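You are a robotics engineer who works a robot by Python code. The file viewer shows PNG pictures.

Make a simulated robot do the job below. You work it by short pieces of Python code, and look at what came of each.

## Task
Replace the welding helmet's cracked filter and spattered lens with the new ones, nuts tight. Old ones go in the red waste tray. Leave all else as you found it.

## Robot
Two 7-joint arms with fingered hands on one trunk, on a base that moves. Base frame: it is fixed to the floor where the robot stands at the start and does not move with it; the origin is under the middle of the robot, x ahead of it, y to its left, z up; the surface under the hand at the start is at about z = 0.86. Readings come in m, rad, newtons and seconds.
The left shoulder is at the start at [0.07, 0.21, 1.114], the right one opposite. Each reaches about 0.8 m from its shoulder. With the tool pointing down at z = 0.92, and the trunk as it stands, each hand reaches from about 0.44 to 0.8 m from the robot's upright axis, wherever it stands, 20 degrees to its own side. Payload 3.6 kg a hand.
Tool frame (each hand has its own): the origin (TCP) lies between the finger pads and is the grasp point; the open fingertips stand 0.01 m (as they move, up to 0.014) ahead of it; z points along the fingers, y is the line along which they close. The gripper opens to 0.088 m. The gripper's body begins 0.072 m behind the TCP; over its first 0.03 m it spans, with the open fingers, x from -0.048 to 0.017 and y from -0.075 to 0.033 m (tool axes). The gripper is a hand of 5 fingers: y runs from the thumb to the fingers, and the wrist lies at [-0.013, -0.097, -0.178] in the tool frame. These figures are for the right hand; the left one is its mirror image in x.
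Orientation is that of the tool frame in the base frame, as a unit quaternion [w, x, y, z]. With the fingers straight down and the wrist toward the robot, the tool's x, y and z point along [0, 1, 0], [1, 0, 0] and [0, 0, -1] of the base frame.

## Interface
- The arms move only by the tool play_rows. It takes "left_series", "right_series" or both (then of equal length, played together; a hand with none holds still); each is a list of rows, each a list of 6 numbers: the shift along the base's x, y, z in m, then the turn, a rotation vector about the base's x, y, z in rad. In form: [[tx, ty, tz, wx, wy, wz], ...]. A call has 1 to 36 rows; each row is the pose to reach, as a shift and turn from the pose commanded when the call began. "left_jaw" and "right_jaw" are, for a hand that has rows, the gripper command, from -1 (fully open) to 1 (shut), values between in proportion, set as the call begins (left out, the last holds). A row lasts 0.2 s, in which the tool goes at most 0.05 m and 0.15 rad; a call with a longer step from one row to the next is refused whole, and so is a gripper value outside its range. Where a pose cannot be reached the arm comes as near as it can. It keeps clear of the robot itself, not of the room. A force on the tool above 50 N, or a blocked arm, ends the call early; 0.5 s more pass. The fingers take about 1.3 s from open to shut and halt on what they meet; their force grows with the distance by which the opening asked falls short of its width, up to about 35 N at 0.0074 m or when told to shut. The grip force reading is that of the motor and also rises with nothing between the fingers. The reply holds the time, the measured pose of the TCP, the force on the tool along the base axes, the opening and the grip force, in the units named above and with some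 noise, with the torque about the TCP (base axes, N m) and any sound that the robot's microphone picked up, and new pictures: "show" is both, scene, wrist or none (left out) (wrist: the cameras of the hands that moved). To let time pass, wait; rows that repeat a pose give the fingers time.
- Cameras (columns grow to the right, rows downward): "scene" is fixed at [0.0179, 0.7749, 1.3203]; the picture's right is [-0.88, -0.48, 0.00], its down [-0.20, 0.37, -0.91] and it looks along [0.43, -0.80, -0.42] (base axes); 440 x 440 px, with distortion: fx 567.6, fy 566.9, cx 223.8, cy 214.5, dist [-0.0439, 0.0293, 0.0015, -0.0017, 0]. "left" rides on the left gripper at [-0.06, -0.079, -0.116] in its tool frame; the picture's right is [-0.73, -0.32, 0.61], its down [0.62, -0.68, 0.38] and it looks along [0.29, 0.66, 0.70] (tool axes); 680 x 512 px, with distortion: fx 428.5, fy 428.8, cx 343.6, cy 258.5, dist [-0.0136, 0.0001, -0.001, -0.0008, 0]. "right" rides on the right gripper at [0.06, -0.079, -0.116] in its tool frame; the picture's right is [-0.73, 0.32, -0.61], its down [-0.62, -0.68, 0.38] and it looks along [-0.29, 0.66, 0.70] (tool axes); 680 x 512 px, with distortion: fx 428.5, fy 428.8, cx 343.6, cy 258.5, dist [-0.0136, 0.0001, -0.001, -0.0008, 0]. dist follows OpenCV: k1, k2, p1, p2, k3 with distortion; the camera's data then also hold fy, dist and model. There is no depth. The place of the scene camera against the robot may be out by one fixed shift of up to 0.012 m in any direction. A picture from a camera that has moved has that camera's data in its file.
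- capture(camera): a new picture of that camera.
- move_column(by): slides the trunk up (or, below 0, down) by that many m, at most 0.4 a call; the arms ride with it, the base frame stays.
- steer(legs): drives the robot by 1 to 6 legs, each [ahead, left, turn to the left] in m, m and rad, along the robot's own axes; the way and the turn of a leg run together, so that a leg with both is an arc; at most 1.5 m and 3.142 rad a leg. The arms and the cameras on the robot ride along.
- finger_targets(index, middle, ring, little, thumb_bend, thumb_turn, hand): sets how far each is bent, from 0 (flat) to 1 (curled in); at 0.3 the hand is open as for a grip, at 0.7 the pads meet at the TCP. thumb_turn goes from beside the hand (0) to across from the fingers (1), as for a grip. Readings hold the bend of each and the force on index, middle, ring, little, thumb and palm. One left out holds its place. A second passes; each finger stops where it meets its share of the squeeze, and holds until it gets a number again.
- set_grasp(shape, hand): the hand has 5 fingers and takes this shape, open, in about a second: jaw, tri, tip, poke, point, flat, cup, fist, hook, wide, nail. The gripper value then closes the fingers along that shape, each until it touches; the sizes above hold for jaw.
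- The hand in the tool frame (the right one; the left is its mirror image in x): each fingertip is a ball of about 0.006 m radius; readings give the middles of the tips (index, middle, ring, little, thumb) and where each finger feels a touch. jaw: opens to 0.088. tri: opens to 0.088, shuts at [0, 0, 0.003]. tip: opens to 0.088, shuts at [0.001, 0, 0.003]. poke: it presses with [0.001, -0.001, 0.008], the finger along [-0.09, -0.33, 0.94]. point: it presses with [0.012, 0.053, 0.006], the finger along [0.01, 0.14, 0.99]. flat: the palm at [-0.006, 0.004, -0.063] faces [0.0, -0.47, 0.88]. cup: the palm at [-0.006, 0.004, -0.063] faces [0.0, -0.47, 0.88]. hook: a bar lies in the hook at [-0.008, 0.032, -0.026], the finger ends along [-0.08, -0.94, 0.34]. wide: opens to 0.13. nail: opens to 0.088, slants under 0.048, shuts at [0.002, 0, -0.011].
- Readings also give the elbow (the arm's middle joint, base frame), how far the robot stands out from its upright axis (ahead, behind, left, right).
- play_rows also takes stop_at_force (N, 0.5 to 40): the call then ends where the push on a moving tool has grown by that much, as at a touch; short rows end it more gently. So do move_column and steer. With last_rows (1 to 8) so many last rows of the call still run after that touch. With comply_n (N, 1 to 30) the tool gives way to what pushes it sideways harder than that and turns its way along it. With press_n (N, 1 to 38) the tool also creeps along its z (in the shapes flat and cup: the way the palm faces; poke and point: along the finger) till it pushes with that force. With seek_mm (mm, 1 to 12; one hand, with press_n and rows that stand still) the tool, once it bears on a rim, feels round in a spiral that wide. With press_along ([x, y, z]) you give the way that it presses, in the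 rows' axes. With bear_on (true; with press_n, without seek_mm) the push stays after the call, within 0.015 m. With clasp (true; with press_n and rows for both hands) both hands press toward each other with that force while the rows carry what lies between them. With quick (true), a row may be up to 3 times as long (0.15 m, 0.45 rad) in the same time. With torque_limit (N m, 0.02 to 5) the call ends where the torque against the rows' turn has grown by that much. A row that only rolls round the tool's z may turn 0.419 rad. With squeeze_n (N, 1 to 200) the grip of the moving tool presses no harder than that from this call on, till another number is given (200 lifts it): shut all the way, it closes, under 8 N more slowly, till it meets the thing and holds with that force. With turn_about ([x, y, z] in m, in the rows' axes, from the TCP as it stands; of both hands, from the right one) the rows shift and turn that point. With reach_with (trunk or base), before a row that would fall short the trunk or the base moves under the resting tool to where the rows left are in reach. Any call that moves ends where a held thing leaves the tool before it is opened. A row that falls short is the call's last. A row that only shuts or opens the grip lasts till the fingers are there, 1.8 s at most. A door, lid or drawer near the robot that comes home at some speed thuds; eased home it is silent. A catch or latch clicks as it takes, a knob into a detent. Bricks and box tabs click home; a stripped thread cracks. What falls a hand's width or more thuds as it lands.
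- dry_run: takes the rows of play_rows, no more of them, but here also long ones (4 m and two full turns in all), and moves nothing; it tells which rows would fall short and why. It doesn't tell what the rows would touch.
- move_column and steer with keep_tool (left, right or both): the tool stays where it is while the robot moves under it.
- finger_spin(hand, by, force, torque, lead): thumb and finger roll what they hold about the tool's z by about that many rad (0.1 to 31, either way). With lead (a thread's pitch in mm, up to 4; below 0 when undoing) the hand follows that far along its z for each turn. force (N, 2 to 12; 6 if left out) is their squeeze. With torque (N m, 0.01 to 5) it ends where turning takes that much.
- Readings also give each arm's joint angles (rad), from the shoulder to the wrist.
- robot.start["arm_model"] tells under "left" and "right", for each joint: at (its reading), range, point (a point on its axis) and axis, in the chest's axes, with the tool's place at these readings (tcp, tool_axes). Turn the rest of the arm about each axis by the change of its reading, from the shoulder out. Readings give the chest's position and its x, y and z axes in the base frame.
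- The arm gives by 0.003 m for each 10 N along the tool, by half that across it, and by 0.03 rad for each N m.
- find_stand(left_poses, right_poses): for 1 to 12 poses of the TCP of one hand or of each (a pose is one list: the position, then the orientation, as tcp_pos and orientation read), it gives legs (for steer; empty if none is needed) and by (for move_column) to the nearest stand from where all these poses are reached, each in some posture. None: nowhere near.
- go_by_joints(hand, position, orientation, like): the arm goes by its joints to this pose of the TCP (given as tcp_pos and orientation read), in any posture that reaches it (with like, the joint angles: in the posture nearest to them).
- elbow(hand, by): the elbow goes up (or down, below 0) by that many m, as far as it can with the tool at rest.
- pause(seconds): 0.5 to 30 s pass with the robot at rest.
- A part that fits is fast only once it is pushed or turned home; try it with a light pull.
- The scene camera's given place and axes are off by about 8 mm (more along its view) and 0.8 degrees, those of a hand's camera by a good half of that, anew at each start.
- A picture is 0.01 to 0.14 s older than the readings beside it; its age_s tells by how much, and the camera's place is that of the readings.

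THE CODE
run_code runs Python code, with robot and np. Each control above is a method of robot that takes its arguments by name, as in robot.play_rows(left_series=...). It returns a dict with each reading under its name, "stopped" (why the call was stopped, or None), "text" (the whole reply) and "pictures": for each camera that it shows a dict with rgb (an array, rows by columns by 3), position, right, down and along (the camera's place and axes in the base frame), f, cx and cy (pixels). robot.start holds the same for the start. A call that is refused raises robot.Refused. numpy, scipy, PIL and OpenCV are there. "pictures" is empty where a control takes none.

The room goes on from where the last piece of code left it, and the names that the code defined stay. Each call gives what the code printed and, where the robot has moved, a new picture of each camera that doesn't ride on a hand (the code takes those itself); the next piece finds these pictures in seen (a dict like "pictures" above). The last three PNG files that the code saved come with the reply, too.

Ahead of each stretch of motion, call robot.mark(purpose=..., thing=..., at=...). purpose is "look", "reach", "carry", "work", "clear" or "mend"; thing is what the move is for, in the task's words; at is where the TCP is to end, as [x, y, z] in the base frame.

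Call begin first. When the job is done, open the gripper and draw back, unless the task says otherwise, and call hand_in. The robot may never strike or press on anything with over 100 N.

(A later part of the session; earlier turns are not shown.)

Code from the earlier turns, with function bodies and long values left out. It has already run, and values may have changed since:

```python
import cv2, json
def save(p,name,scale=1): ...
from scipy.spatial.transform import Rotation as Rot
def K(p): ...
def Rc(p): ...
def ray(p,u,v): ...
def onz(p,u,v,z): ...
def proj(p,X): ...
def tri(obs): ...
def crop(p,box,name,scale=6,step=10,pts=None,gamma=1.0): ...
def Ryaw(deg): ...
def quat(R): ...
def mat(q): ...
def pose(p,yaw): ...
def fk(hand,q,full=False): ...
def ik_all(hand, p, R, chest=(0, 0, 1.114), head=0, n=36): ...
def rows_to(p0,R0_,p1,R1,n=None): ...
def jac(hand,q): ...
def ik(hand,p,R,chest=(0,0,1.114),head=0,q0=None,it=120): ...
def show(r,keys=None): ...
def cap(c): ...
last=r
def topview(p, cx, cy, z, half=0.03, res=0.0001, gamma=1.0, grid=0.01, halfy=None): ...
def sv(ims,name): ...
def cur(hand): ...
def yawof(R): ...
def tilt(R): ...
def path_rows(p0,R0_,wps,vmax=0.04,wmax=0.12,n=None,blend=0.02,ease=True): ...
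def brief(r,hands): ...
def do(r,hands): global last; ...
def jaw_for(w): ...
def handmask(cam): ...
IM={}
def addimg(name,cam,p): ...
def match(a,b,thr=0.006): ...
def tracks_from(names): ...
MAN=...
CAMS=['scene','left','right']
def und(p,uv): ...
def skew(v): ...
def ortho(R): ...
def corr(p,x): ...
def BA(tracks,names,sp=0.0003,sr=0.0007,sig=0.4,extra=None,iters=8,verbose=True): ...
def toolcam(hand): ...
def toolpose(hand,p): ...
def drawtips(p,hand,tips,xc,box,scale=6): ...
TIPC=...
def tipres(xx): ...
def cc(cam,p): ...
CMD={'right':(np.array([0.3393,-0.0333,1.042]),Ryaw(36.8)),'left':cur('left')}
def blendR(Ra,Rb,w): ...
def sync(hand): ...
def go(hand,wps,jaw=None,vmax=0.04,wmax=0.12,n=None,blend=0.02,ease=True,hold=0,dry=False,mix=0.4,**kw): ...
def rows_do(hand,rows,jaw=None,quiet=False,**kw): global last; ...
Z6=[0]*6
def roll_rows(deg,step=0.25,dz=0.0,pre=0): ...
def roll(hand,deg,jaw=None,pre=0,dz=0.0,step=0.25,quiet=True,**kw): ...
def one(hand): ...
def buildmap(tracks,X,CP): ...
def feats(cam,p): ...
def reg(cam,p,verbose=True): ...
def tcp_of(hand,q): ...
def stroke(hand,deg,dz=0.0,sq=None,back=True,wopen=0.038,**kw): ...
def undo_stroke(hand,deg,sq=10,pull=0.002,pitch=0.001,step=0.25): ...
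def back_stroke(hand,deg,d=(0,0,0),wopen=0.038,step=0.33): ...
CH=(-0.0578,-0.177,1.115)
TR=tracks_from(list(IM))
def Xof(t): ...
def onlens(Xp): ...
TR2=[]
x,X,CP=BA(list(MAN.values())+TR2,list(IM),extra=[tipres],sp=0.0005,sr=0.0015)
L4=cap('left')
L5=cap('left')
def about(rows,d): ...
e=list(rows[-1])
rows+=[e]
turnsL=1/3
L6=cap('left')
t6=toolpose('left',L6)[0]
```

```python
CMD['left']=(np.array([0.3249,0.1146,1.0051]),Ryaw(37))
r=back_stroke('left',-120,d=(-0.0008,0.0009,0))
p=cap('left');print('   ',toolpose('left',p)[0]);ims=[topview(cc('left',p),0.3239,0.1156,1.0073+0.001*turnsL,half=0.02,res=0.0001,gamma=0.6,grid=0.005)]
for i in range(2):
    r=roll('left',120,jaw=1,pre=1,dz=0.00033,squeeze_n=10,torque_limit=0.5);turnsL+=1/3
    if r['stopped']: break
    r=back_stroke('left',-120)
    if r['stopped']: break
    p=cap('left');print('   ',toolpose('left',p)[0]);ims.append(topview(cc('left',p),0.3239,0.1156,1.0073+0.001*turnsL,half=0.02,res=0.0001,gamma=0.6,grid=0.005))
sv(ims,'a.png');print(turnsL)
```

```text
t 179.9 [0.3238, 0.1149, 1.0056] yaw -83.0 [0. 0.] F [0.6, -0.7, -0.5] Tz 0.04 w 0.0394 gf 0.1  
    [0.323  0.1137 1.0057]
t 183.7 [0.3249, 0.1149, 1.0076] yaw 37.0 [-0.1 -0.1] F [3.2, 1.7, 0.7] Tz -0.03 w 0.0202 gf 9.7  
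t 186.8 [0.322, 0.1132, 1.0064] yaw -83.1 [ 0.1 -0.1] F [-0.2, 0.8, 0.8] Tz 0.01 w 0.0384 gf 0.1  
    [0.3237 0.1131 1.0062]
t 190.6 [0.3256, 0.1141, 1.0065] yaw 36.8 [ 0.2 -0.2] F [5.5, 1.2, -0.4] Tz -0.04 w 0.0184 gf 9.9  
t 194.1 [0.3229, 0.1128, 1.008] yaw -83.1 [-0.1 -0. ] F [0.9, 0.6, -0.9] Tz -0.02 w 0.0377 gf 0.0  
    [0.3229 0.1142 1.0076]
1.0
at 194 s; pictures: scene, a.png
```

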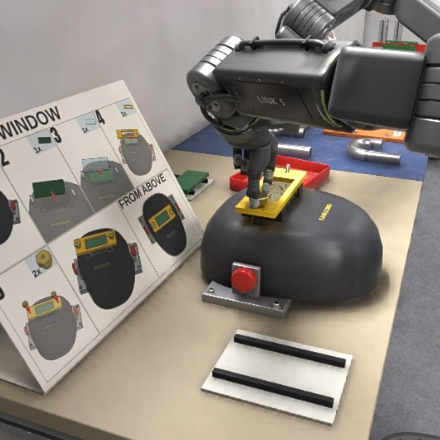

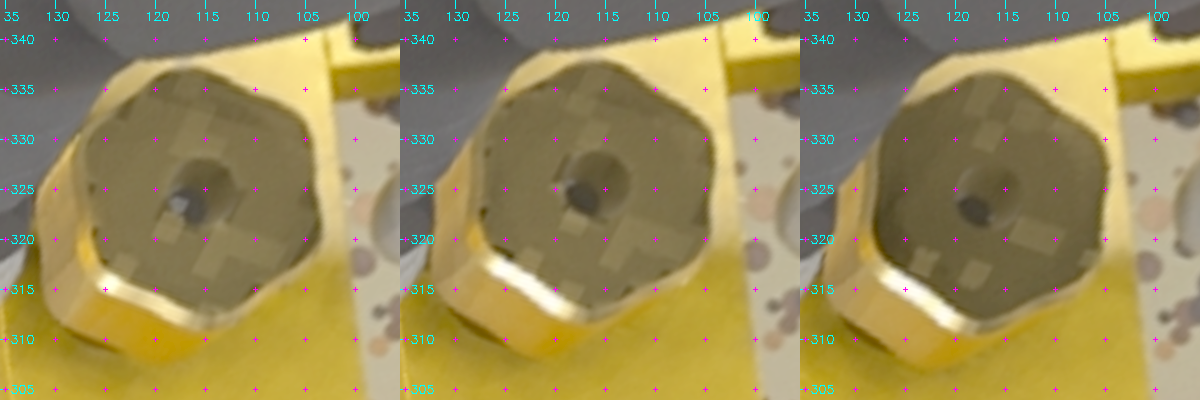

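```python
ims=[]
r=roll('left',120,jaw=1,pre=1,dz=0.00033,squeeze_n=10,torque_limit=0.5);turnsL+=1/3
r=back_stroke('left',-128,d=(0.0009,0.0016,-0.0005))
p=cap('left');print('   ',toolpose('left',p)[0]);ims.append(topview(cc('left',p),0.3239,0.1156,1.0073+0.001*turnsL,half=0.02,res=0.0001,gamma=0.6,grid=0.005))
for i in range(2):
    r=roll('left',124,jaw=1,pre=1,dz=0.00033,squeeze_n=10,torque_limit=0.5);turnsL+=1/3
    if r['stopped']: break
    r=back_stroke('left',-124)
    if r['stopped']: break
    p=cap('left');print('   ',toolpose('left',p)[0]);ims.append(topview(cc('left',p),0.3239,0.1156,1.0073+0.001*turnsL,half=0.02,res=0.0001,gamma=0.6,grid=0.005))
sv(ims,'a.png');print(turnsL)
r=undo_stroke('left',124);turnsL+=1/3
```

```text
t 198.0 [0.3262, 0.1136, 1.0067] yaw 37.1 [ 0.6 -0.2] F [4.0, 2.7, 1.9] Tz -0.06 w 0.0197 gf 9.9  
t 202.5 [0.3231, 0.1162, 1.0063] yaw -91.1 [-0.  -0.1] F [-0.2, 0.8, -0.7] Tz 0.03 w 0.0377 gf 0.1  
    [0.3236 0.1159 1.0057]
t 206.0 [0.3255, 0.1164, 1.0059] yaw 32.8 [ 0.3 -0. ] F [-0.5, 2.1, 0.1] Tz -0.03 w 0.0227 gf 9.7  
t 209.2 [0.3247, 0.1158, 1.0054] yaw -91.1 [-0.2 -0.1] F [-0.4, 0.0, -0.7] Tz -0.01 w 0.038 gf 0.1  
    [0.3251 0.1171 1.0056]
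t 212.8 [0.3251, 0.1161, 1.0054] yaw 33.0 [-0.1  0.1] F [1.0, -2.1, 0.1] Tz -0.05 w 0.0218 gf 10.4  
t 215.9 [0.3249, 0.1158, 1.0073] yaw -91.1 [-0.  -0.2] F [0.3, -0.3, -0.6] Tz -0.01 w 0.0384 gf 0.0  
    [0.3245 0.1152 1.0073]
1.9999999999999998
t 219.7 [0.3243, 0.1176, 1.0084] yaw 32.9 [-0.1 -0.1] F [-0.6, 0.4, -4.6] Tz -0.02 w 0.0222 gf 10.2  
   mean [-0.75, 0.87, -2.79] touch [[0.0, 0.0126, 0.003], None, None, None, [0.0003, -0.0129, 0.0013]]
at 220 s; pictures: scene, a.png
```

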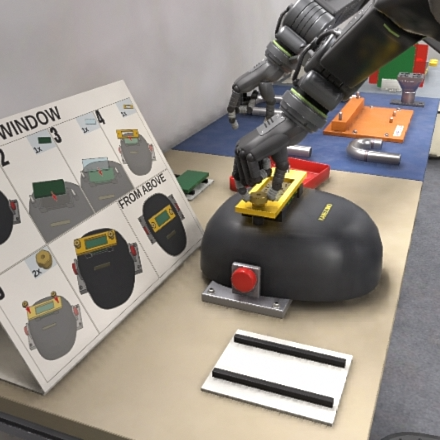

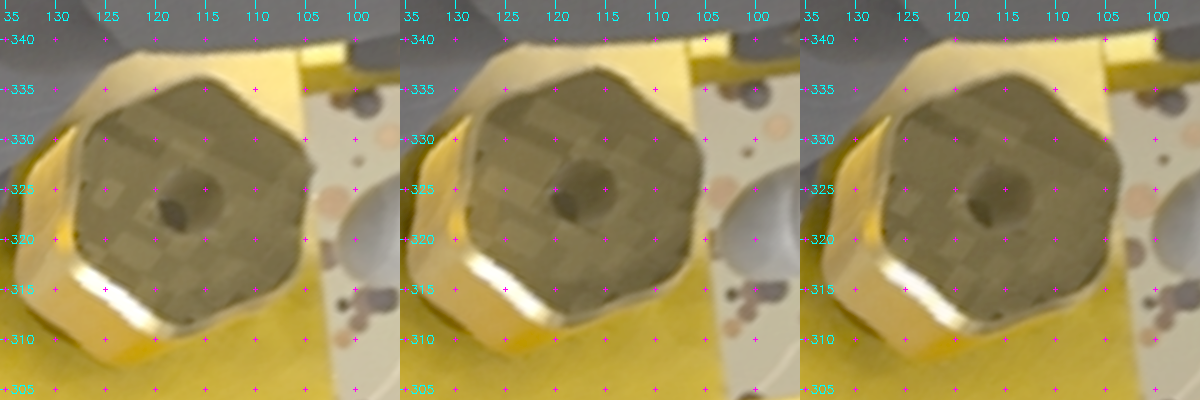

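```python
for i in range(4):
    r=back_stroke('left',-124,d=(0,0,-0.002))
    if r['stopped']: break
    r=undo_stroke('left',124);turnsL+=1/3
    if r['stopped'] or r['left_mean force'][2]>-1.3: break
print(turnsL,CMD['left'][0])
La=cap('left');save(La,'b.png',1.3);print(toolpose('left',La)[0])
for pos,y in [([0.35,0.27,0.876],-20),([0.33,0.27,0.876],0),([0.27,0.27,0.88],-20)]:
    print(pos,ik('left',pos,Ryaw(y),CH,14))
sv(topview(CP['S'],0.3,0.27,0.862,half=0.2,res=0.0005,grid=0.05),'a.png')
```

```text
t 223.6 [0.3242, 0.1149, 1.0079] yaw -91.0 [-0.  -0.1] F [0.3, -0.2, -0.5] Tz -0.02 w 0.0379 gf 0.1  
t 227.3 [0.3249, 0.1168, 1.0076] yaw 33.0 [ 0.  -0.2] F [-0.6, 1.2, -3.1] Tz -0.04 w 0.0222 gf 9.8  
   mean [-1.22, 0.1, -2.76] touch [[-0.0004, 0.0128, 0.003], None, None, None, [-0.0015, -0.0134, 0.0023]]
t 230.5 [0.3242, 0.1161, 1.0088] yaw -91.0 [-0.  -0.5] F [-0.1, 0.8, 0.5] Tz 0.01 w 0.038 gf 0.1  
t 234.2 [0.3246, 0.1166, 1.0092] yaw 33.1 [-0.1 -0.2] F [1.7, 0.4, -0.7] Tz -0.02 w 0.0208 gf 10.1  
   mean [1.68, 1.12, -1.22] touch [[0.0005, 0.0128, 0.0024], None, None, None, [0.0, -0.0125, 0.0022]]
3.0 [0.325  0.1171 1.0093]
[0.3253 0.1158 1.0079]
[0.35, 0.27, 0.876] (np.float64(0.3762212095841295), 1, array([-0.7757,  2.0436,  0.3192,  1.8159,  2.0754, -0.386 , -0.3737]), array([0.0115, 0.3337, 1.2019]))
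[0.33, 0.27, 0.876] (np.float64(0.5041384243177375), 1, array([-0.6478,  1.9747,  0.2311,  2.0072,  1.2343, -0.4581,  0.6914]), array([-0.0145,  0.338 ,  1.1996]))
[0.27, 0.27, 0.88] (np.float64(0.4545737900170832), 4, array([-0.4602,  1.4233,  0.3554,  2.0587,  1.5279, -0.903 , -0.2061]), array([-0.1079,  0.341 ,  1.072 ]))
at 234 s; pictures: scene, b.png, a.png
```

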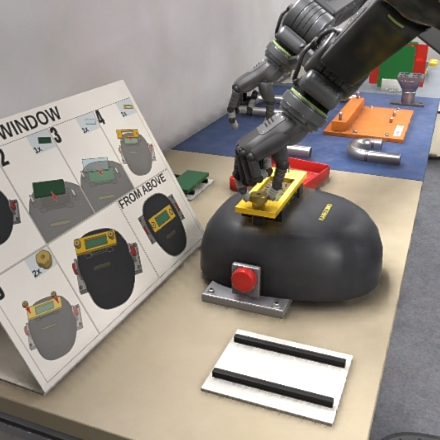

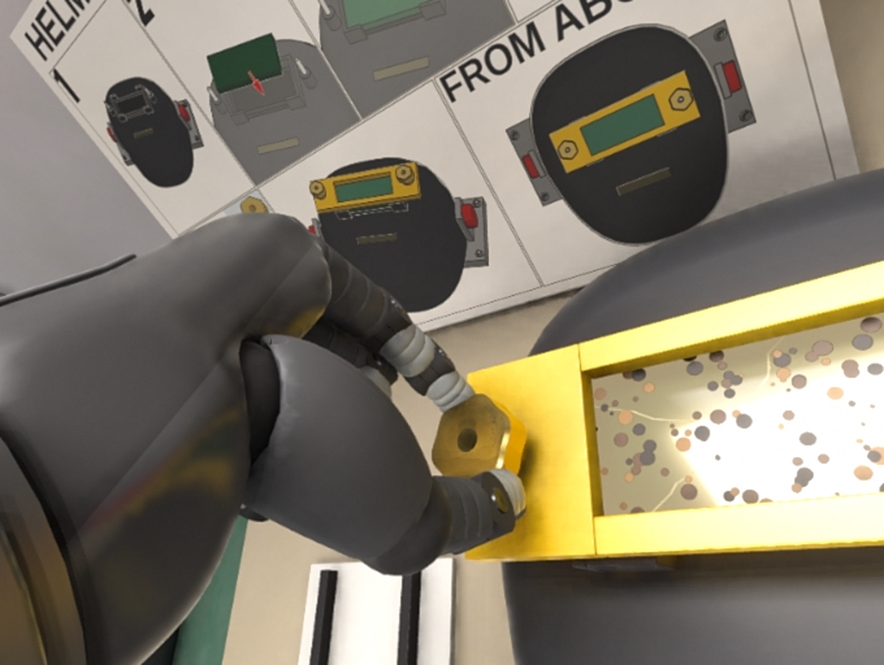

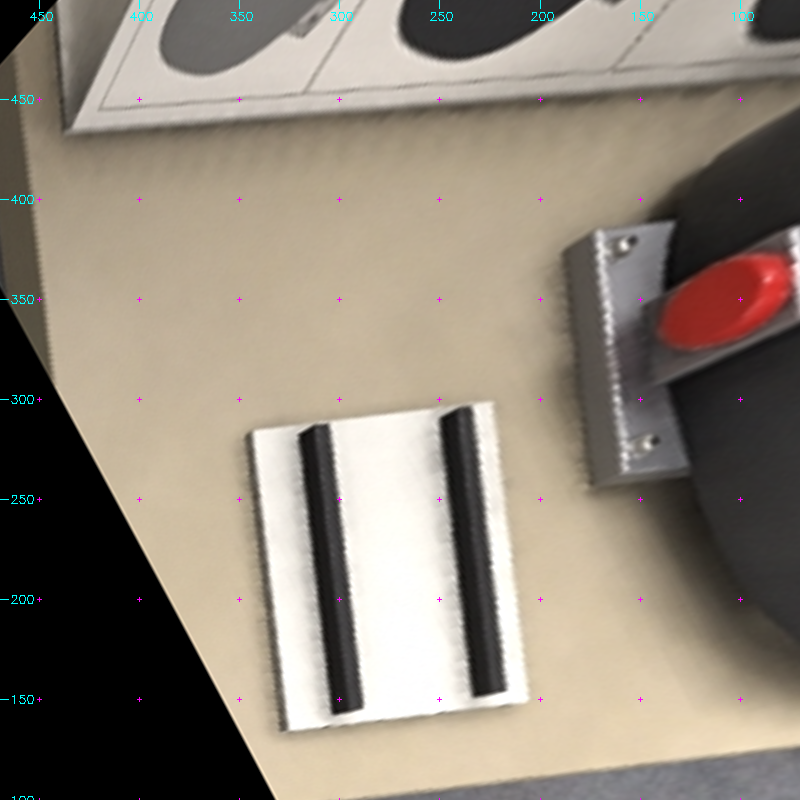

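```python
CMD['left']=(np.array([0.3247,0.1164,1.0090]),Ryaw(33))
robot.mark(purpose='carry',thing='left nut',at=[0.35,0.275,0.875])
r=go('left',[([0.3245,0.1160,1.029],Ryaw(33))],vmax=0.005,stop_at_force=4)
Lb=cap('left')
sv([cv2.resize(p['rgb'][270:420,290:450],None,fx=4,fy=4,interpolation=cv2.INTER_CUBIC) for p in (La,Lb)],'a.png')
```

```text
t 235.3 stopped: stopped in row 3 (left hand): the force on the tool changed by as much as was asked; the commanded pose now lies on the row's line, as far along as the tool got
left pos [0.3247, 0.1172, 1.0101] yaw 33.0 tilt [-0.05 -0.1 ] F [0.6, 1.9, 2.3] T [0.02, -0.05, 0.01] w 0.0218 gf 10.7 tip
   ff [10.9, 0.0, 0.0, 0.1, 8.9, 0.1] tips [-0.0015, 0.0157, 0.0023] [0.0073, -0.0021, -0.0498] [-0.0022, -0.0164, 0.0023] q [-0.518, 2.416, 0.672, 2.339, 1.375, -1.119, 1.803]
  * left_touch: [[-0.0011, 0.0123, 0.0032], -, -, -, [-0.0004, -0.0133, 0.0021]]
  * left joints allow a turn about the tool's z of: [2.618, -0.524]
  * stopped in row 3 (left hand): the force on the tool changed by as much as was asked; the commanded pose now lies on the row's line, as far along as the tool got
at 235 s; pictures: scene, a.png
```

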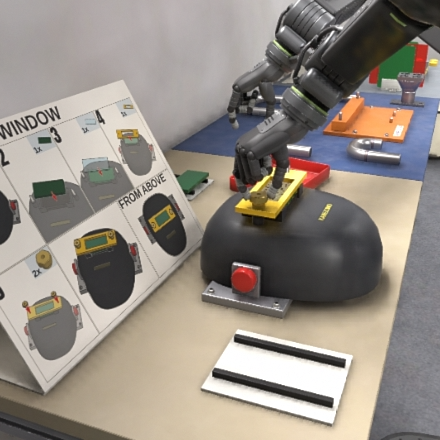

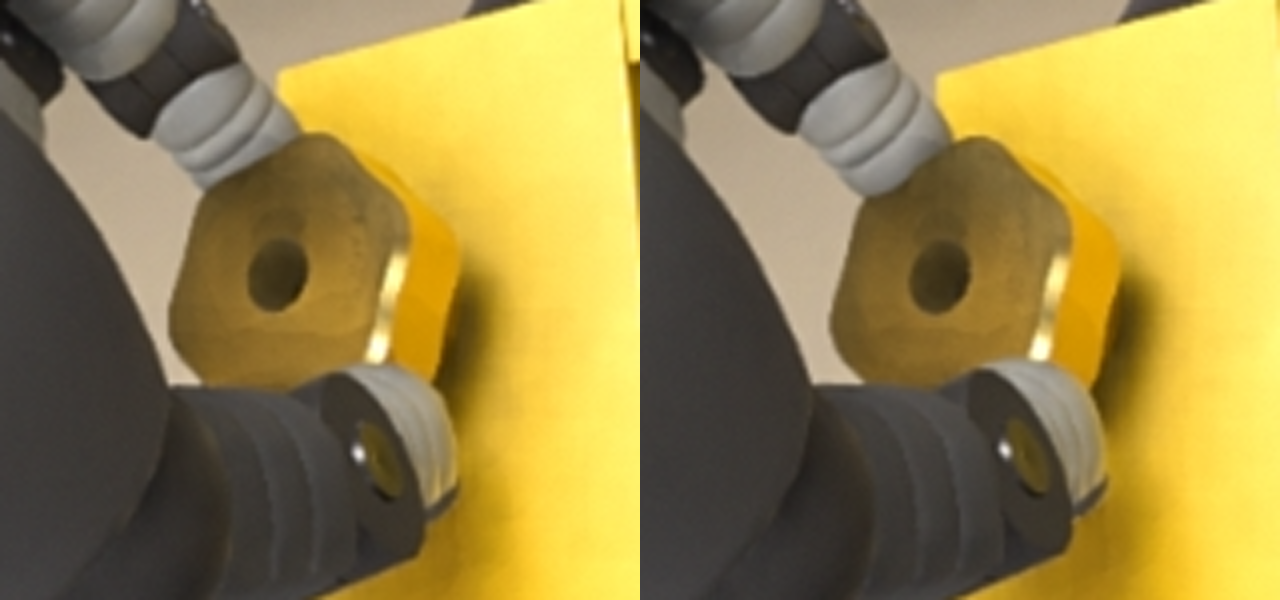

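```python
print(toolpose('left',Lb)[0])
CMD['left']=(np.array([0.3247,0.1167,1.0097]),Ryaw(33))
robot.mark(purpose='work',thing='left nut',at=[0.3245,0.116,1.011])
r=back_stroke('left',-124,d=(-0.0002,-0.0005,-0.0026))
Lc=cap('left');print(toolpose('left',Lc)[0])
r=undo_stroke('left',124,sq=12,pull=0.0025);turnsL+=1/3
Ld=cap('left');print(toolpose('left',Ld)[0])
sv([topview(cc('left',Lc),0.3239,0.1156,1.0103,half=0.02,res=0.0001,gamma=0.6,grid=0.005),topview(cc('left',Ld),0.3239,0.1156,1.0106,half=0.02,res=0.0001,gamma=0.6,grid=0.005)],'a.png')
```

```text
[0.3241 0.1166 1.0101]
t 238.6 [0.3243, 0.1159, 1.0063] yaw -91.1 [-0.1 -0.5] F [0.7, 0.7, 0.4] Tz 0.03 w 0.0393 gf 0.0  
[0.3225 0.1167 1.0069]
t 242.5 [0.3227, 0.1152, 1.0096] yaw 33.0 [-0.1 -0.1] F [0.2, -0.1, -0.3] Tz 0.0 w 0.0231 gf 12.4  
   mean [0.27, 0.4, -0.48] touch [[-0.0001, 0.0134, 0.0029], None, None, None, [0.0006, -0.0121, 0.0021]]
[0.3242 0.1164 1.0107]
at 243 s; pictures: scene, a.png
```

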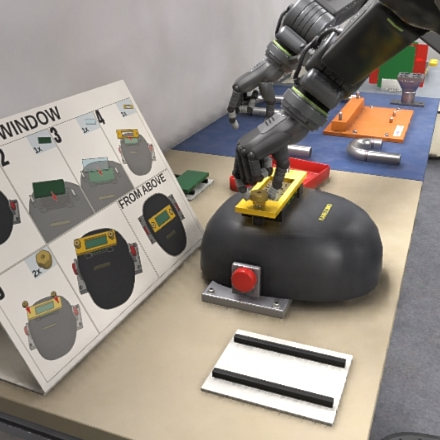

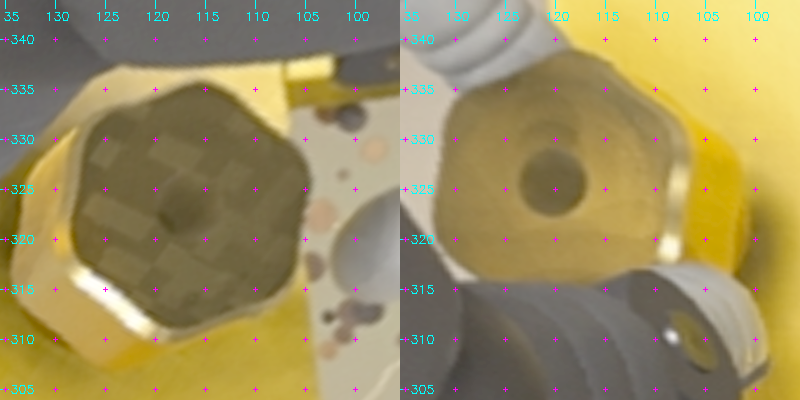

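```python
robot.mark(purpose='carry',thing='left nut',at=[0.35,0.275,0.875])
r=go('left',[([0.3241,0.1160,1.029],Ryaw(33))],vmax=0.005,stop_at_force=4)
Le=cap('left')
if not r['stopped']:
    wp=[([0.335,0.19,1.035],Ryaw(15)),([0.35,0.275,0.98],Ryaw(0)),([0.35,0.275,0.888],Ryaw(-3))]
    go('left',wp,dry=True)
    go('left',wp,vmax=0.03)
    Lf=cap('left')
    go('left',[([0.35,0.275,0.868],Ryaw(-3))],vmax=0.002,ease=False,stop_at_force=2)
    Lg=cap('left');save(Lg,'b.png',1.4);print(toolpose('left',Lg)[0])
    sv([cv2.resize(p['rgb'][270:420,290:450],None,fx=3,fy=3,interpolation=cv2.INTER_CUBIC) for p in (Le,Lf,Lg)],'a.png')
```

```text
t 244.2 stopped: None
left pos [0.3236, 0.1165, 1.03] yaw 32.9 tilt [-0.05 -0.1 ] F [-0.5, -0.4, -0.6] T [0.04, -0.01, -0.02] w 0.023 gf 12.1 tip
   ff [10.6, 0.0, 0.0, 0.0, 10.6, 0.1] tips [0.0, 0.0174, 0.0033] [0.0063, -0.0013, -0.0496] [0.0007, -0.0163, 0.0019] q [-0.496, 2.391, 0.719, 2.318, 1.44, -1.162, 1.737]
  * left_touch: [[-0.0003, 0.0144, 0.0028], -, -, -, [0.0024, -0.0124, 0.0016]]
  * left joints allow a turn about the tool's z of: [2.618, -0.349]
9 every row is in reach
left fingertips at the last pose, as now bent (base frame): [[0.367, 0.273, 0.885], [0.348, 0.281, 0.937], [0.347, 0.296, 0.943], [0.348, 0.306, 0.947], [0.334, 0.276, 0.886]]
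t 246.9 stopped: None
left pos [0.349, 0.2738, 0.888] yaw -3.0 tilt [-0.08  0.08] F [-1.0, -0.3, -0.4] T [-0.01, -0.01, -0.01] w 0.023 gf 12.3 tip
   ff [10.0, 0.0, 0.0, 0.0, 10.0, 0.1] tips [0.0, 0.0174, 0.0033] [0.0063, -0.0013, -0.0496] [0.0008, -0.016, 0.0024] q [-0.773, 1.922, 0.452, 1.937, 1.396, -0.548, 0.454]
  * left_touch: [[-0.0004, 0.014, 0.0026], -, -, -, [0.0003, -0.0119, 0.0025]]
  * left joints allow a turn about the tool's z of: [0.0, -1.92]
t 249.6 stopped: stopped in row 11 (left hand): the force on the tool changed by as much as was asked; the commanded pose now lies on the row's line, as far along as the tool got
left pos [0.3517, 0.2756, 0.8736] yaw -3.0 tilt [-0.08  0.08] F [-0.6, -1.0, -0.3] T [-0.01, -0.05, 0.01] w 0.0231 gf 11.9 tip
   ff [10.2, 0.1, 0.0, 0.1, 10.2, 0.1] tips [0.0, 0.0174, 0.0033] [0.0063, -0.0013, -0.0496] [0.0008, -0.016, 0.0024] q [-0.82, 1.937, 0.449, 1.923, 1.36, -0.503, 0.487]
  * left_touch: [[-0.0003, 0.0141, 0.0029], -, -, -, [0.0002, -0.0117, 0.002]]
  * left joints allow a turn about the tool's z of: [0.0, -1.92]
  * stopped in row 11 (left hand): the force on the tool changed by as much as was asked; the commanded pose now lies on the row's line, as far along as the tool got
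[0.3496 0.2753 0.8742]
at 250 s; pictures: scene, b.png, a.png
```

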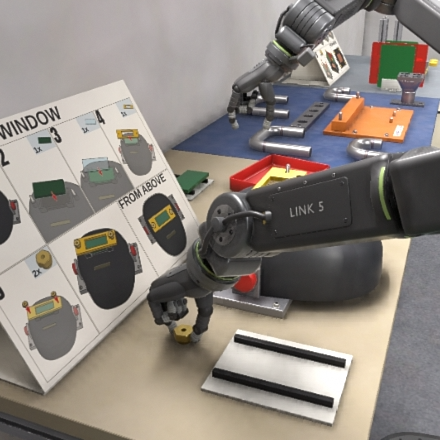

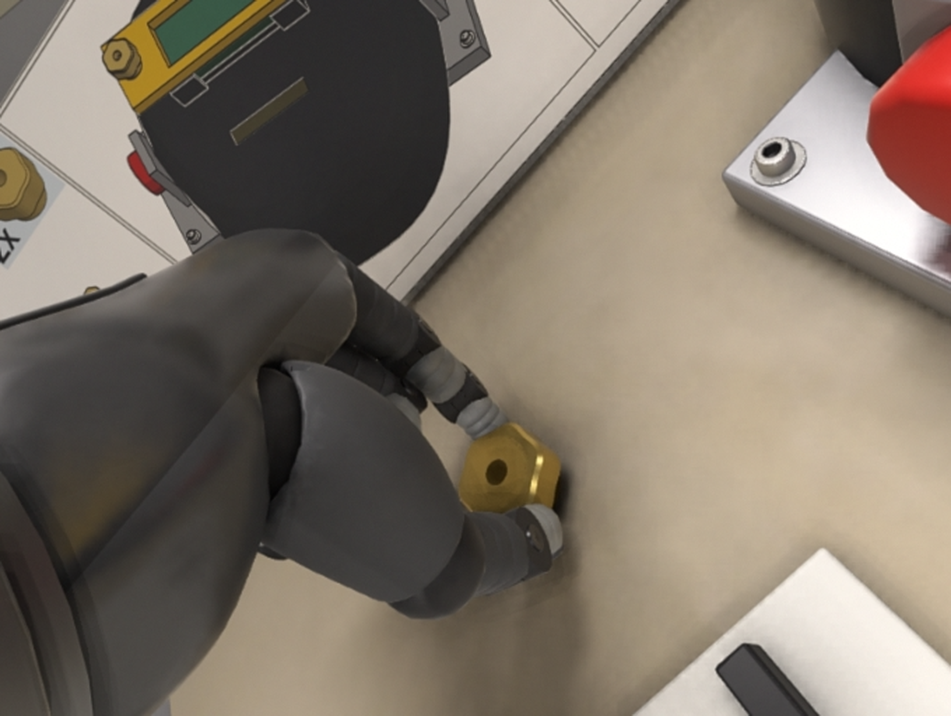

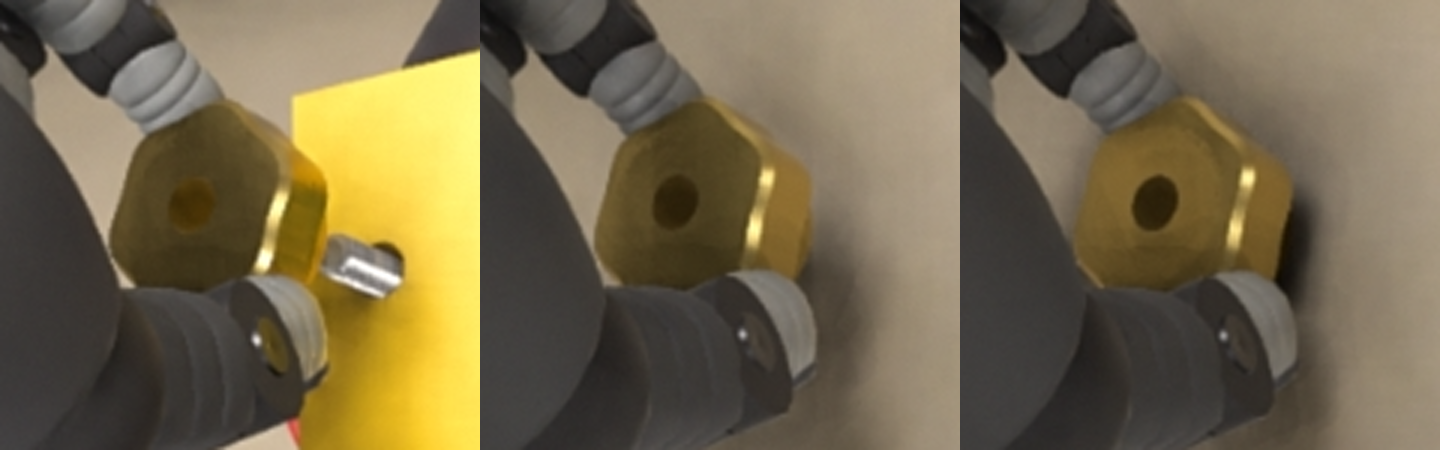

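```python
def zon(p,uv,xy):
    o,d=ray(p,*uv);s=np.dot(np.array(xy[:2])-o[:2],d[:2])/np.dot(d[:2],d[:2]);return o[2]+s*d[2]
print('frame bottom',zon(CP['R5'],(252,384.3),X[3]),zon(CP['R5'],(376,458),X[2]),zon(CP['R3'],(39,54),X[5]), X[3][2],X[2][2],X[5][2])
CMD['left']=(np.array([0.3502,0.2752,0.874]),Ryaw(-3))
robot.mark(purpose='clear',thing='left nut',at=[0.345,0.25,1.0])
rows_do('left',[Z6],jaw=jaw_for(0.044),quiet=True);one('left')
Lh=cap('left');print(toolpose('left',Lh)[0])
go('left',[([0.3502,0.2752,0.94],Ryaw(-3)),([0.345,0.24,1.02],Ryaw(0))],vmax=0.04)
Li=cap('left')
robot.mark(purpose='reach',thing='window frame',at=[0.3323,0.0423,0.991])
do(robot.set_grasp(shape='tri',hand='left'),['left'])
go('left',[([0.336,0.14,1.055],Ryaw(4)),([0.3323,0.0423,1.035],Ryaw(6.5))],vmax=0.04,jaw=jaw_for(0.078))
Lj=cap('left');save(Lj,'b.png',1.5);save(Li,'a.png',1.2)
q=reg('left',Lj)
sv(topview(q,0.333,0.043,0.9912,half=0.045,halfy=0.1,res=0.00018,gamma=0.8),'c.png')
```

```text
frame bottom 0.983147853269476 0.9827761527523933 0.9851122751927845 0.9906796823481571 0.9906677344703607 0.9919446797598697
t 251.2 [0.3502, 0.2743, 0.8736] yaw -3.0 [-0.1  0.1] F [0.5, 0.1, -0.3] Tz 0.01 w 0.0436 gf 0.1  
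[0.3491 0.2744 0.8734]
t 253.0 stopped: None
left pos [0.3473, 0.2385, 1.0178] yaw 0.2 tilt [-0.24 -0.24] F [-0.2, 0.0, -0.1] T [0.01, 0.0, -0.01] w 0.0437 gf 0.1 tip
   ff [0.0, 0.0, 0.0, 0.0, 0.1, 0.1] tips [-0.0001, 0.0277, 0.0031] [0.0073, -0.0038, -0.0409] [0.0004, -0.0277, 0.002] q [-0.45, 1.967, 0.522, 2.026, 1.613, -0.864, 0.506]
  * left joints allow a turn about the tool's z of: [1.571, -1.571]
t 253.9 stopped: None
left pos [0.3475, 0.2385, 1.0176] yaw 0.2 tilt [-0.24 -0.24] F [0.5, -0.7, 0.2] T [0.03, -0.03, 0.03] w 0.0812 gf 0.0 tri
   ff [0.0, 0.0, 0.0, 0.0, 0.0, 0.0] tips [-0.0071, 0.0488, 0.0026] [0.0079, 0.0457, 0.0041] [0.0004, -0.05, 0.0011] q [-0.452, 1.967, 0.522, 2.026, 1.613, -0.862, 0.506]
t 256.2 stopped: None
left pos [0.3315, 0.0431, 1.0354] yaw 6.1 tilt [-0.09  0.08] F [0.3, -0.1, 0.2] T [0.02, 0.03, 0.0] w 0.0782 gf 0.1 tri
   ff [0.0, 0.0, 0.1, 0.1, 0.0, 0.0] tips [-0.007, 0.0443, 0.0023] [0.0071, 0.0444, 0.0031] [-0.0004, -0.0455, 0.0027] q [-0.595, 2.414, 0.888, 2.327, 1.44, -0.993, 1.436]
  * left joints allow a turn about the tool's z of: [2.269, -0.524]
reg n 189 med 0.36 corr [ 1.6  1.7 -0.3  0.8 -1.5  2.7]
at 256 s; pictures: scene, b.png, a.png, c.png
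```

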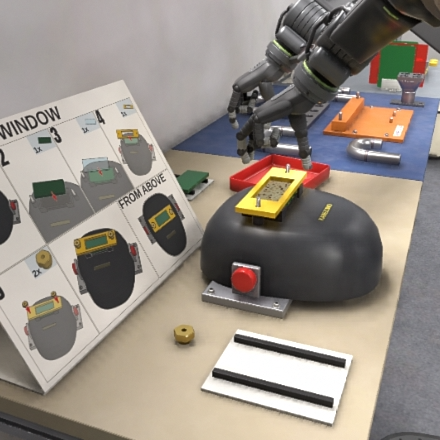

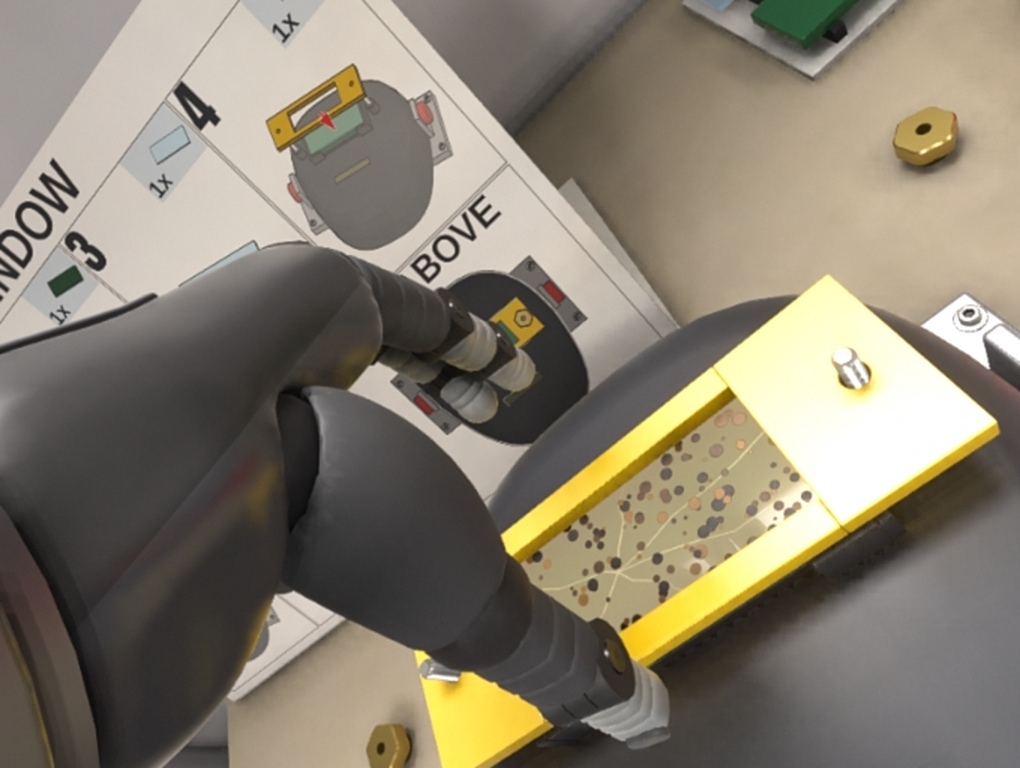

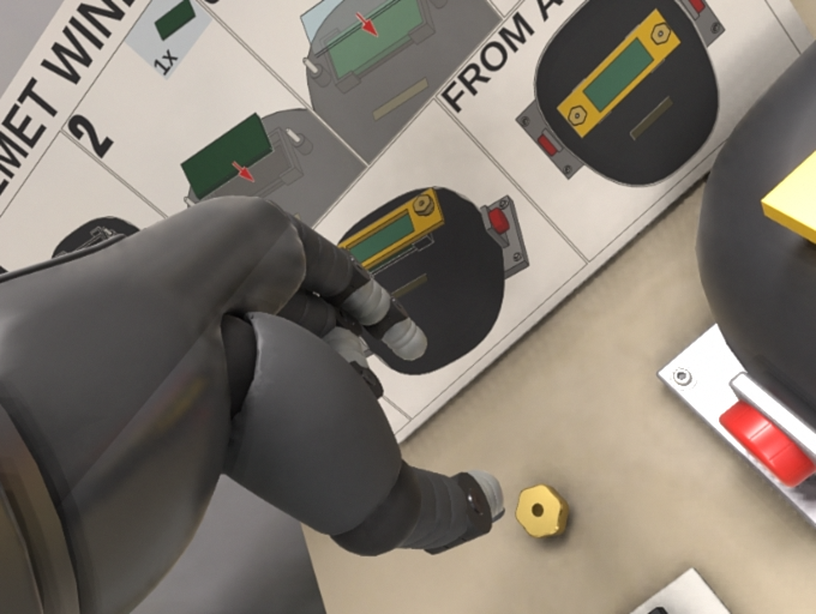

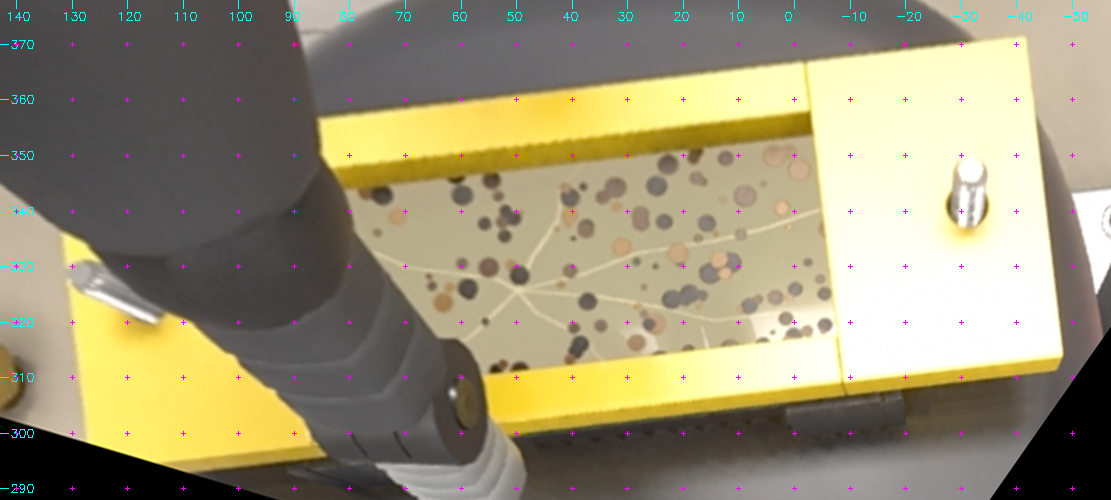

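```python
# the lens is loose now: leave it out of the map
MP,MD=buildmap(list(MAN.values())+TR2,X,CP)
MAPMASK=~np.array([onlens(p) for p in MP])
q=reg('left',Lj);t,R=tcp_of('left',q);print(t,yawof(R),tilt(R),toolpose('left',Lj)[0],CMD['left'][0])
CMD['left']=((CMD['left'][0]+t)/2,CMD['left'][1])
go('left',[([0.3323,0.0423,0.9897],Ryaw(6.5))],vmax=0.012,stop_at_force=5)
Lk=cap('left');q=reg('left',Lk);t,R=tcp_of('left',q);print(t,yawof(R),tilt(R),toolpose('left',Lk)[0])
save(Lk,'a.png',1.5)
```

```text
reg n 163 med 0.35 corr [ 1.   0.5  0.1 -0.5  0.5  2.3]
[0.3304 0.0421 1.0351] 6.1405344944884455 [-0.0835  0.2229] [0.3311 0.0425 1.036 ] [0.332  0.0426 1.0352]
t 258.6 stopped: None
left pos [0.3324, 0.0413, 0.9892] yaw 6.8 tilt [-0.09  0.08] F [0.1, -0.2, 0.1] T [-0.04, 0.0, 0.0] w 0.0782 gf 0.0 tri
   ff [0.0, 0.0, 0.1, 0.0, 0.0, 0.0] tips [-0.007, 0.0443, 0.0023] [0.0071, 0.0444, 0.0031] [-0.0004, -0.0455, 0.0027] q [-0.75, 2.414, 0.897, 2.363, 1.241, -1.019, 1.569]
  * left joints allow a turn about the tool's z of: [2.269, -0.524]
reg n 144 med 0.48 corr [ 1.2  0.7 -0.4 -1.2  2.2  2.1]
[0.3325 0.0412 0.9899] 6.566454872582564 [-0.2406  0.1009] [0.3338 0.042  0.9908]
at 259 s; pictures: scene, a.png
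```

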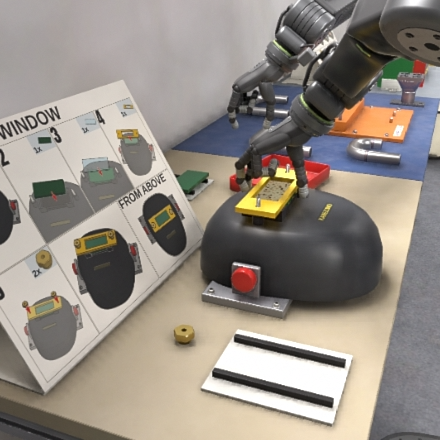

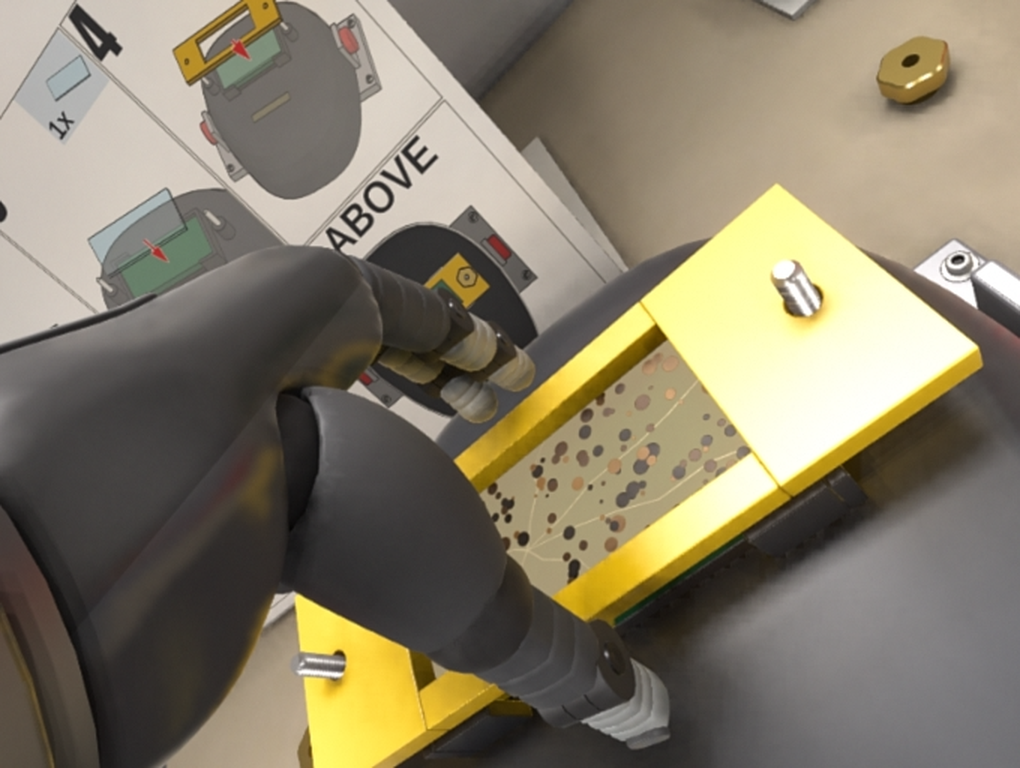

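```python
r=rows_do('left',[Z6,Z6],jaw=1,squeeze_n=14)
Ll=cap('left');q=reg('left',Ll);t,R=tcp_of('left',q);print(t,yawof(R),tilt(R))
frameGrip=(t,R)
CMD['left']=(np.array([0.3325,0.0415,0.9897]),Ryaw(6.6))
robot.mark(purpose='carry',thing='window frame',at=[0.33,0.27,1.06])
if 0.05<r['left_gripper_width']<0.062:
    r=go('left',[([0.3325,0.0415,1.022],Ryaw(6.6))],vmax=0.005,stop_at_force=5)
Lm=cap('left');save(Ll,'a.png',1.5);save(Lm,'b.png',1.5)
```

```text
t 260.9 stopped: None
left pos [0.3327, 0.0416, 0.9889] yaw 6.8 tilt [-0.09  0.08] F [0.8, -0.2, -0.5] T [-0.02, 0.02, 0.01] w 0.0536 gf 13.8 tri
   ff [6.6, 7.5, 0.1, 0.0, 12.6, 0.0] tips [-0.0069, 0.0305, 0.0034] [0.0072, 0.0312, 0.0028] [-0.0002, -0.0342, 0.0026] q [-0.75, 2.412, 0.895, 2.365, 1.239, -1.019, 1.569]
  * left_mean force: [0.72, 0.04, 0.07]
  * left_touch: [[-0.0071, 0.0285, 0.0031], [0.0072, 0.0281, 0.0035], -, -, [0.0, -0.0298, 0.0029]]
  * right_mean force: [-0.18, 0.0, 0.06]
  * left joints allow a turn about the tool's z of: [2.269, -0.524]
reg n 141 med 0.42 corr [ 1.3  0.7 -0.1 -0.8  1.5  1.6]
[0.333  0.0415 0.9894] 6.580797192102314 [-0.1826  0.104 ]
t 262.9 stopped: None
left pos [0.3324, 0.0402, 1.0212] yaw 6.8 tilt [0. 0.] F [0.0, 0.1, 0.3] T [-0.03, 0.01, 0.02] w 0.0536 gf 14.0 tri
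   ff [6.4, 6.9, 0.0, 0.1, 13.2, 0.0] tips [-0.0069, 0.0305, 0.0034] [0.0075, 0.0313, 0.0033] [-0.0002, -0.0342, 0.0026] q [-0.674, 2.403, 0.93, 2.337, 1.375, -1.033, 1.48]
  * left_touch: [[-0.0071, 0.0284, 0.0029], [0.008, 0.027, 0.0031], -, -, [-0.0002, -0.0304, 0.0027]]
  * left joints allow a turn about the tool's z of: [2.269, -0.524]
at 263 s; pictures: scene, a.png, b.png
```

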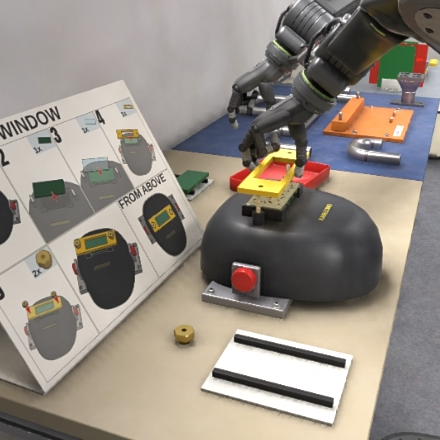

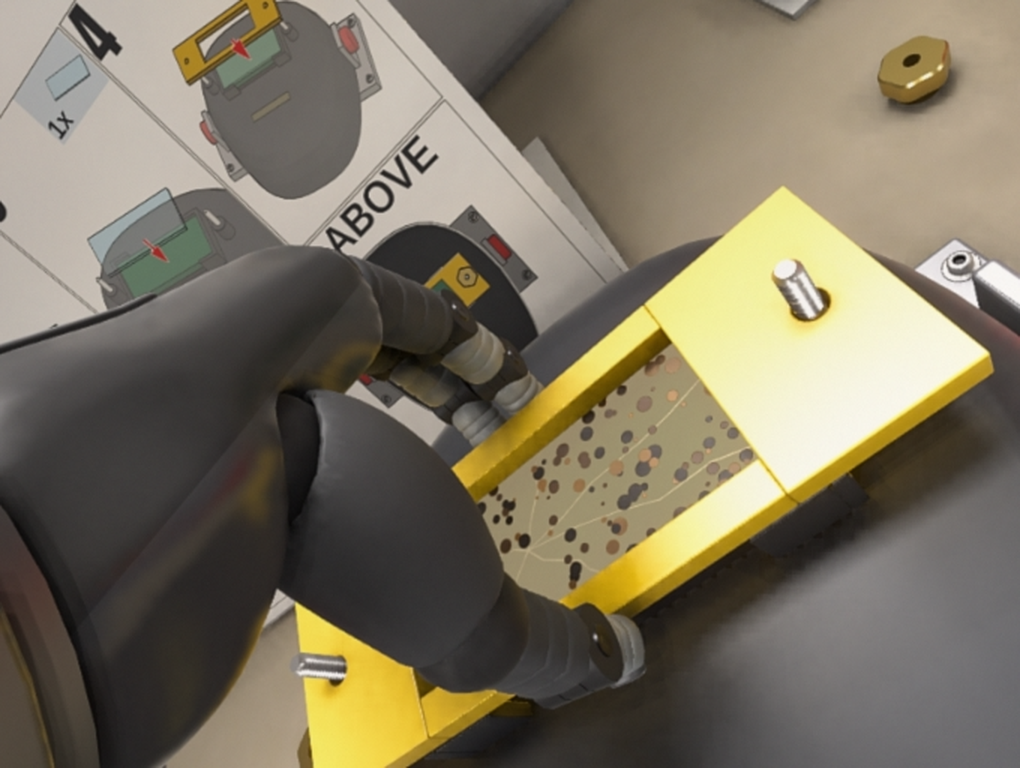

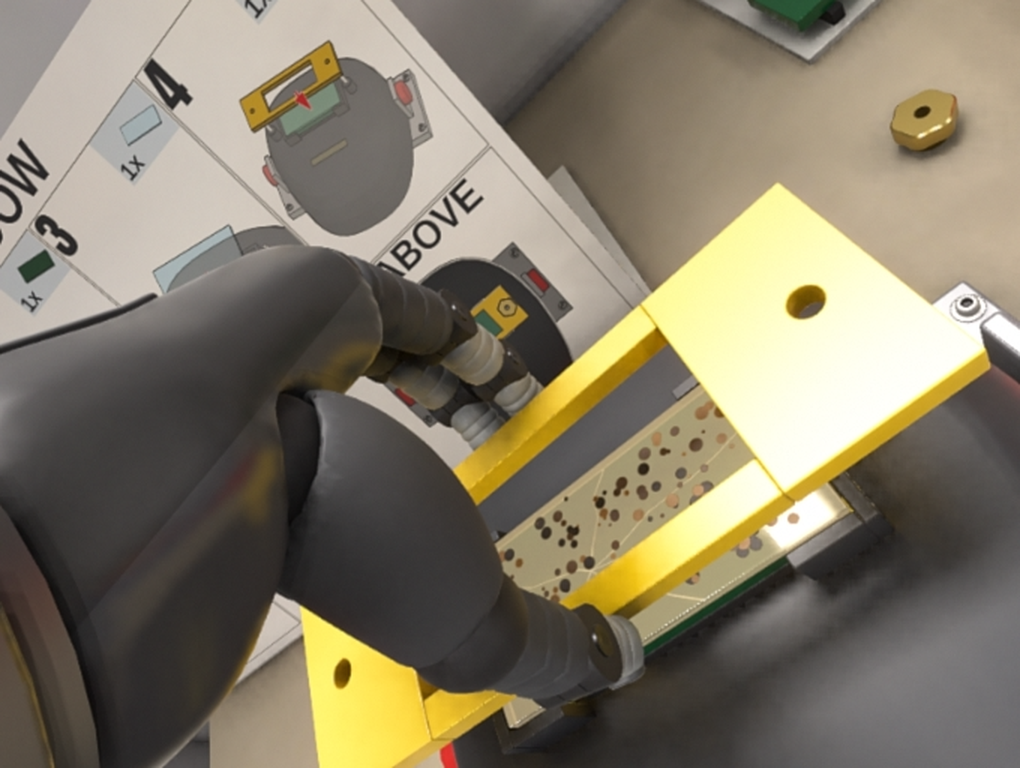

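```python
def go2(wl,wr,n,jl=None,jr=None,dry=False,**kw):
    rl=path_rows(*CMD['left'],wl,n=n);rr=path_rows(*CMD['right'],wr,n=n)
    a=dict(left_series=rl,right_series=rr)
    if dry: print(robot.dry_run(**a)['text']);return
    if jl is not None:a['left_jaw']=jl
    if jr is not None:a['right_jaw']=jr
    r=do(robot.play_rows(**a,**kw),['left','right'])
    for h,w in (('left',wl),('right',wr)):
        pm,Rm=cur(h);pt,Rt=np.array(w[-1][0],float),w[-1][1]
        if r['stopped'] or np.linalg.norm(pm-pt)>0.005: sync(h)
        else: CMD[h]=(pt+(pm-pt)*0.3,blendR(Rt,Rm,0.2))
    return r
wl=[([0.3325,0.09,1.05],Ryaw(6.6)),([0.33,0.29,1.05],Ryaw(0))]
go('left',wl,dry=True)
go('left',wl,vmax=0.035)
Ln=cap('left')
robot.mark(purpose='reach',thing='spattered lens and cracked filter',at=[0.3323,0.0423,0.981])
do(robot.set_grasp(shape='tri',hand='right'),['right'])
go('right',[([0.37,-0.03,1.06],Ryaw(14))],jaw=jaw_for(0.072))
Rd=cap('right')
go('right',[([0.3323,0.0423,1.03],Ryaw(6.6))],vmax=0.035)
Re=cap('right');save(Rd,'a.png',1.5);save(Re,'b.png',1.5)
q=reg('right',Re);t,R=tcp_of('right',q);print(t,yawof(R),tilt(R))
sv(topview(q,0.333,0.043,0.9833,half=0.045,halfy=0.1,res=0.00018,gamma=0.6),'c.png')
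```

```text
8 every row is in reach
left fingertips at the last pose, as now bent (base frame): [[0.361, 0.284, 1.047], [0.361, 0.299, 1.047], [0.326, 0.312, 1.104], [0.325, 0.322, 1.109], [0.296, 0.291, 1.047]]
t 265.4 stopped: None
left pos [0.3313, 0.2919, 1.0504] yaw 0.2 tilt [-0.    0.16] F [-0.3, 0.4, -0.2] T [0.0, 0.03, 0.03] w 0.0523 gf 14.1 tri
   ff [6.2, 6.7, 0.1, 0.0, 12.8, 0.0] tips [-0.0069, 0.0305, 0.0034] [0.0075, 0.0313, 0.0033] [-0.0002, -0.0342, 0.0026] q [-0.511, 1.785, 0.747, 1.911, 1.655, -1.087, 0.274]
  * left_touch: [[-0.0072, 0.0268, 0.0032], [0.0075, 0.0271, 0.0038], -, -, [-0.0001, -0.0309, 0.003]]
  * left joints allow a turn about the tool's z of: [1.222, -1.571]
t 266.3 stopped: None
right pos [0.46, -0.1388, 1.0304] yaw 25.3 tilt [-0.06 -0.1 ] F [0.1, 0.7, 0.2] T [-0.01, 0.01, -0.01] w 0.085 gf 0.1 tri
   ff [0.1, 0.0, 0.0, 0.1, 0.0, 0.0] tips [0.0068, 0.0488, 0.0031] [-0.0083, 0.045, 0.0031] [-0.0001, -0.0496, 0.0004] q [2.215, 0.648, -2.03, 1.998, 1.398, -1.04, 1.222]
  * left_touch: [[-0.0067, 0.0266, 0.0036], [0.0084, 0.0276, 0.0028], -, -, [0.0008, -0.0309, 0.0021]]
t 268.2 stopped: None
right pos [0.3685, -0.0271, 1.0599] yaw 14.4 tilt [0.23 0.11] F [0.5, 0.0, 0.7] T [0.02, 0.03, 0.03] w 0.0695 gf 0.0 tri
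   ff [0.1, 0.0, 0.0, 0.1, 0.0, 0.0] tips [0.0068, 0.0414, 0.0033] [-0.0066, 0.0407, 0.0023] [-0.0002, -0.0425, 0.0023] q [2.342, 0.209, -1.929, 1.932, 1.566, -1.213, 1.7]
  * left_touch: [[-0.0079, 0.0272, 0.0032], [0.0076, 0.027, 0.0031], -, -, [-0.0002, -0.0309, 0.0018]]
  * right joints allow a turn about the tool's z of: [0.873, -2.269]
t 269.6 stopped: None
right pos [0.3342, 0.0449, 1.0306] yaw 6.8 tilt [ 0.01 -0.16] F [-0.2, 0.1, 0.9] T [-0.01, 0.0, -0.01] w 0.0696 gf 0.2 tri
   ff [0.0, 0.0, 0.1, 0.0, 0.0, 0.0] tips [0.0068, 0.0414, 0.0033] [-0.0066, 0.0407, 0.0023] [-0.0002, -0.0425, 0.0023] q [2.293, -0.087, -1.901, 1.728, 1.616, -1.3, 1.894]
  * left_touch: [[-0.0079, 0.0264, 0.0021], [0.0085, 0.0272, 0.0024], -, -, [-0.0001, -0.0303, 0.0019]]
  * right joints allow a turn about the tool's z of: [0.349, -2.618]
reg n 208 med 0.30 corr [ 0.7 -0.1 -0.1 -0.2  0.   0.8]
[0.3333 0.0439 1.031 ] 6.776160475610337 [ 0.0396 -0.0478]
at 270 s; pictures: scene, a.png, b.png, c.png
```

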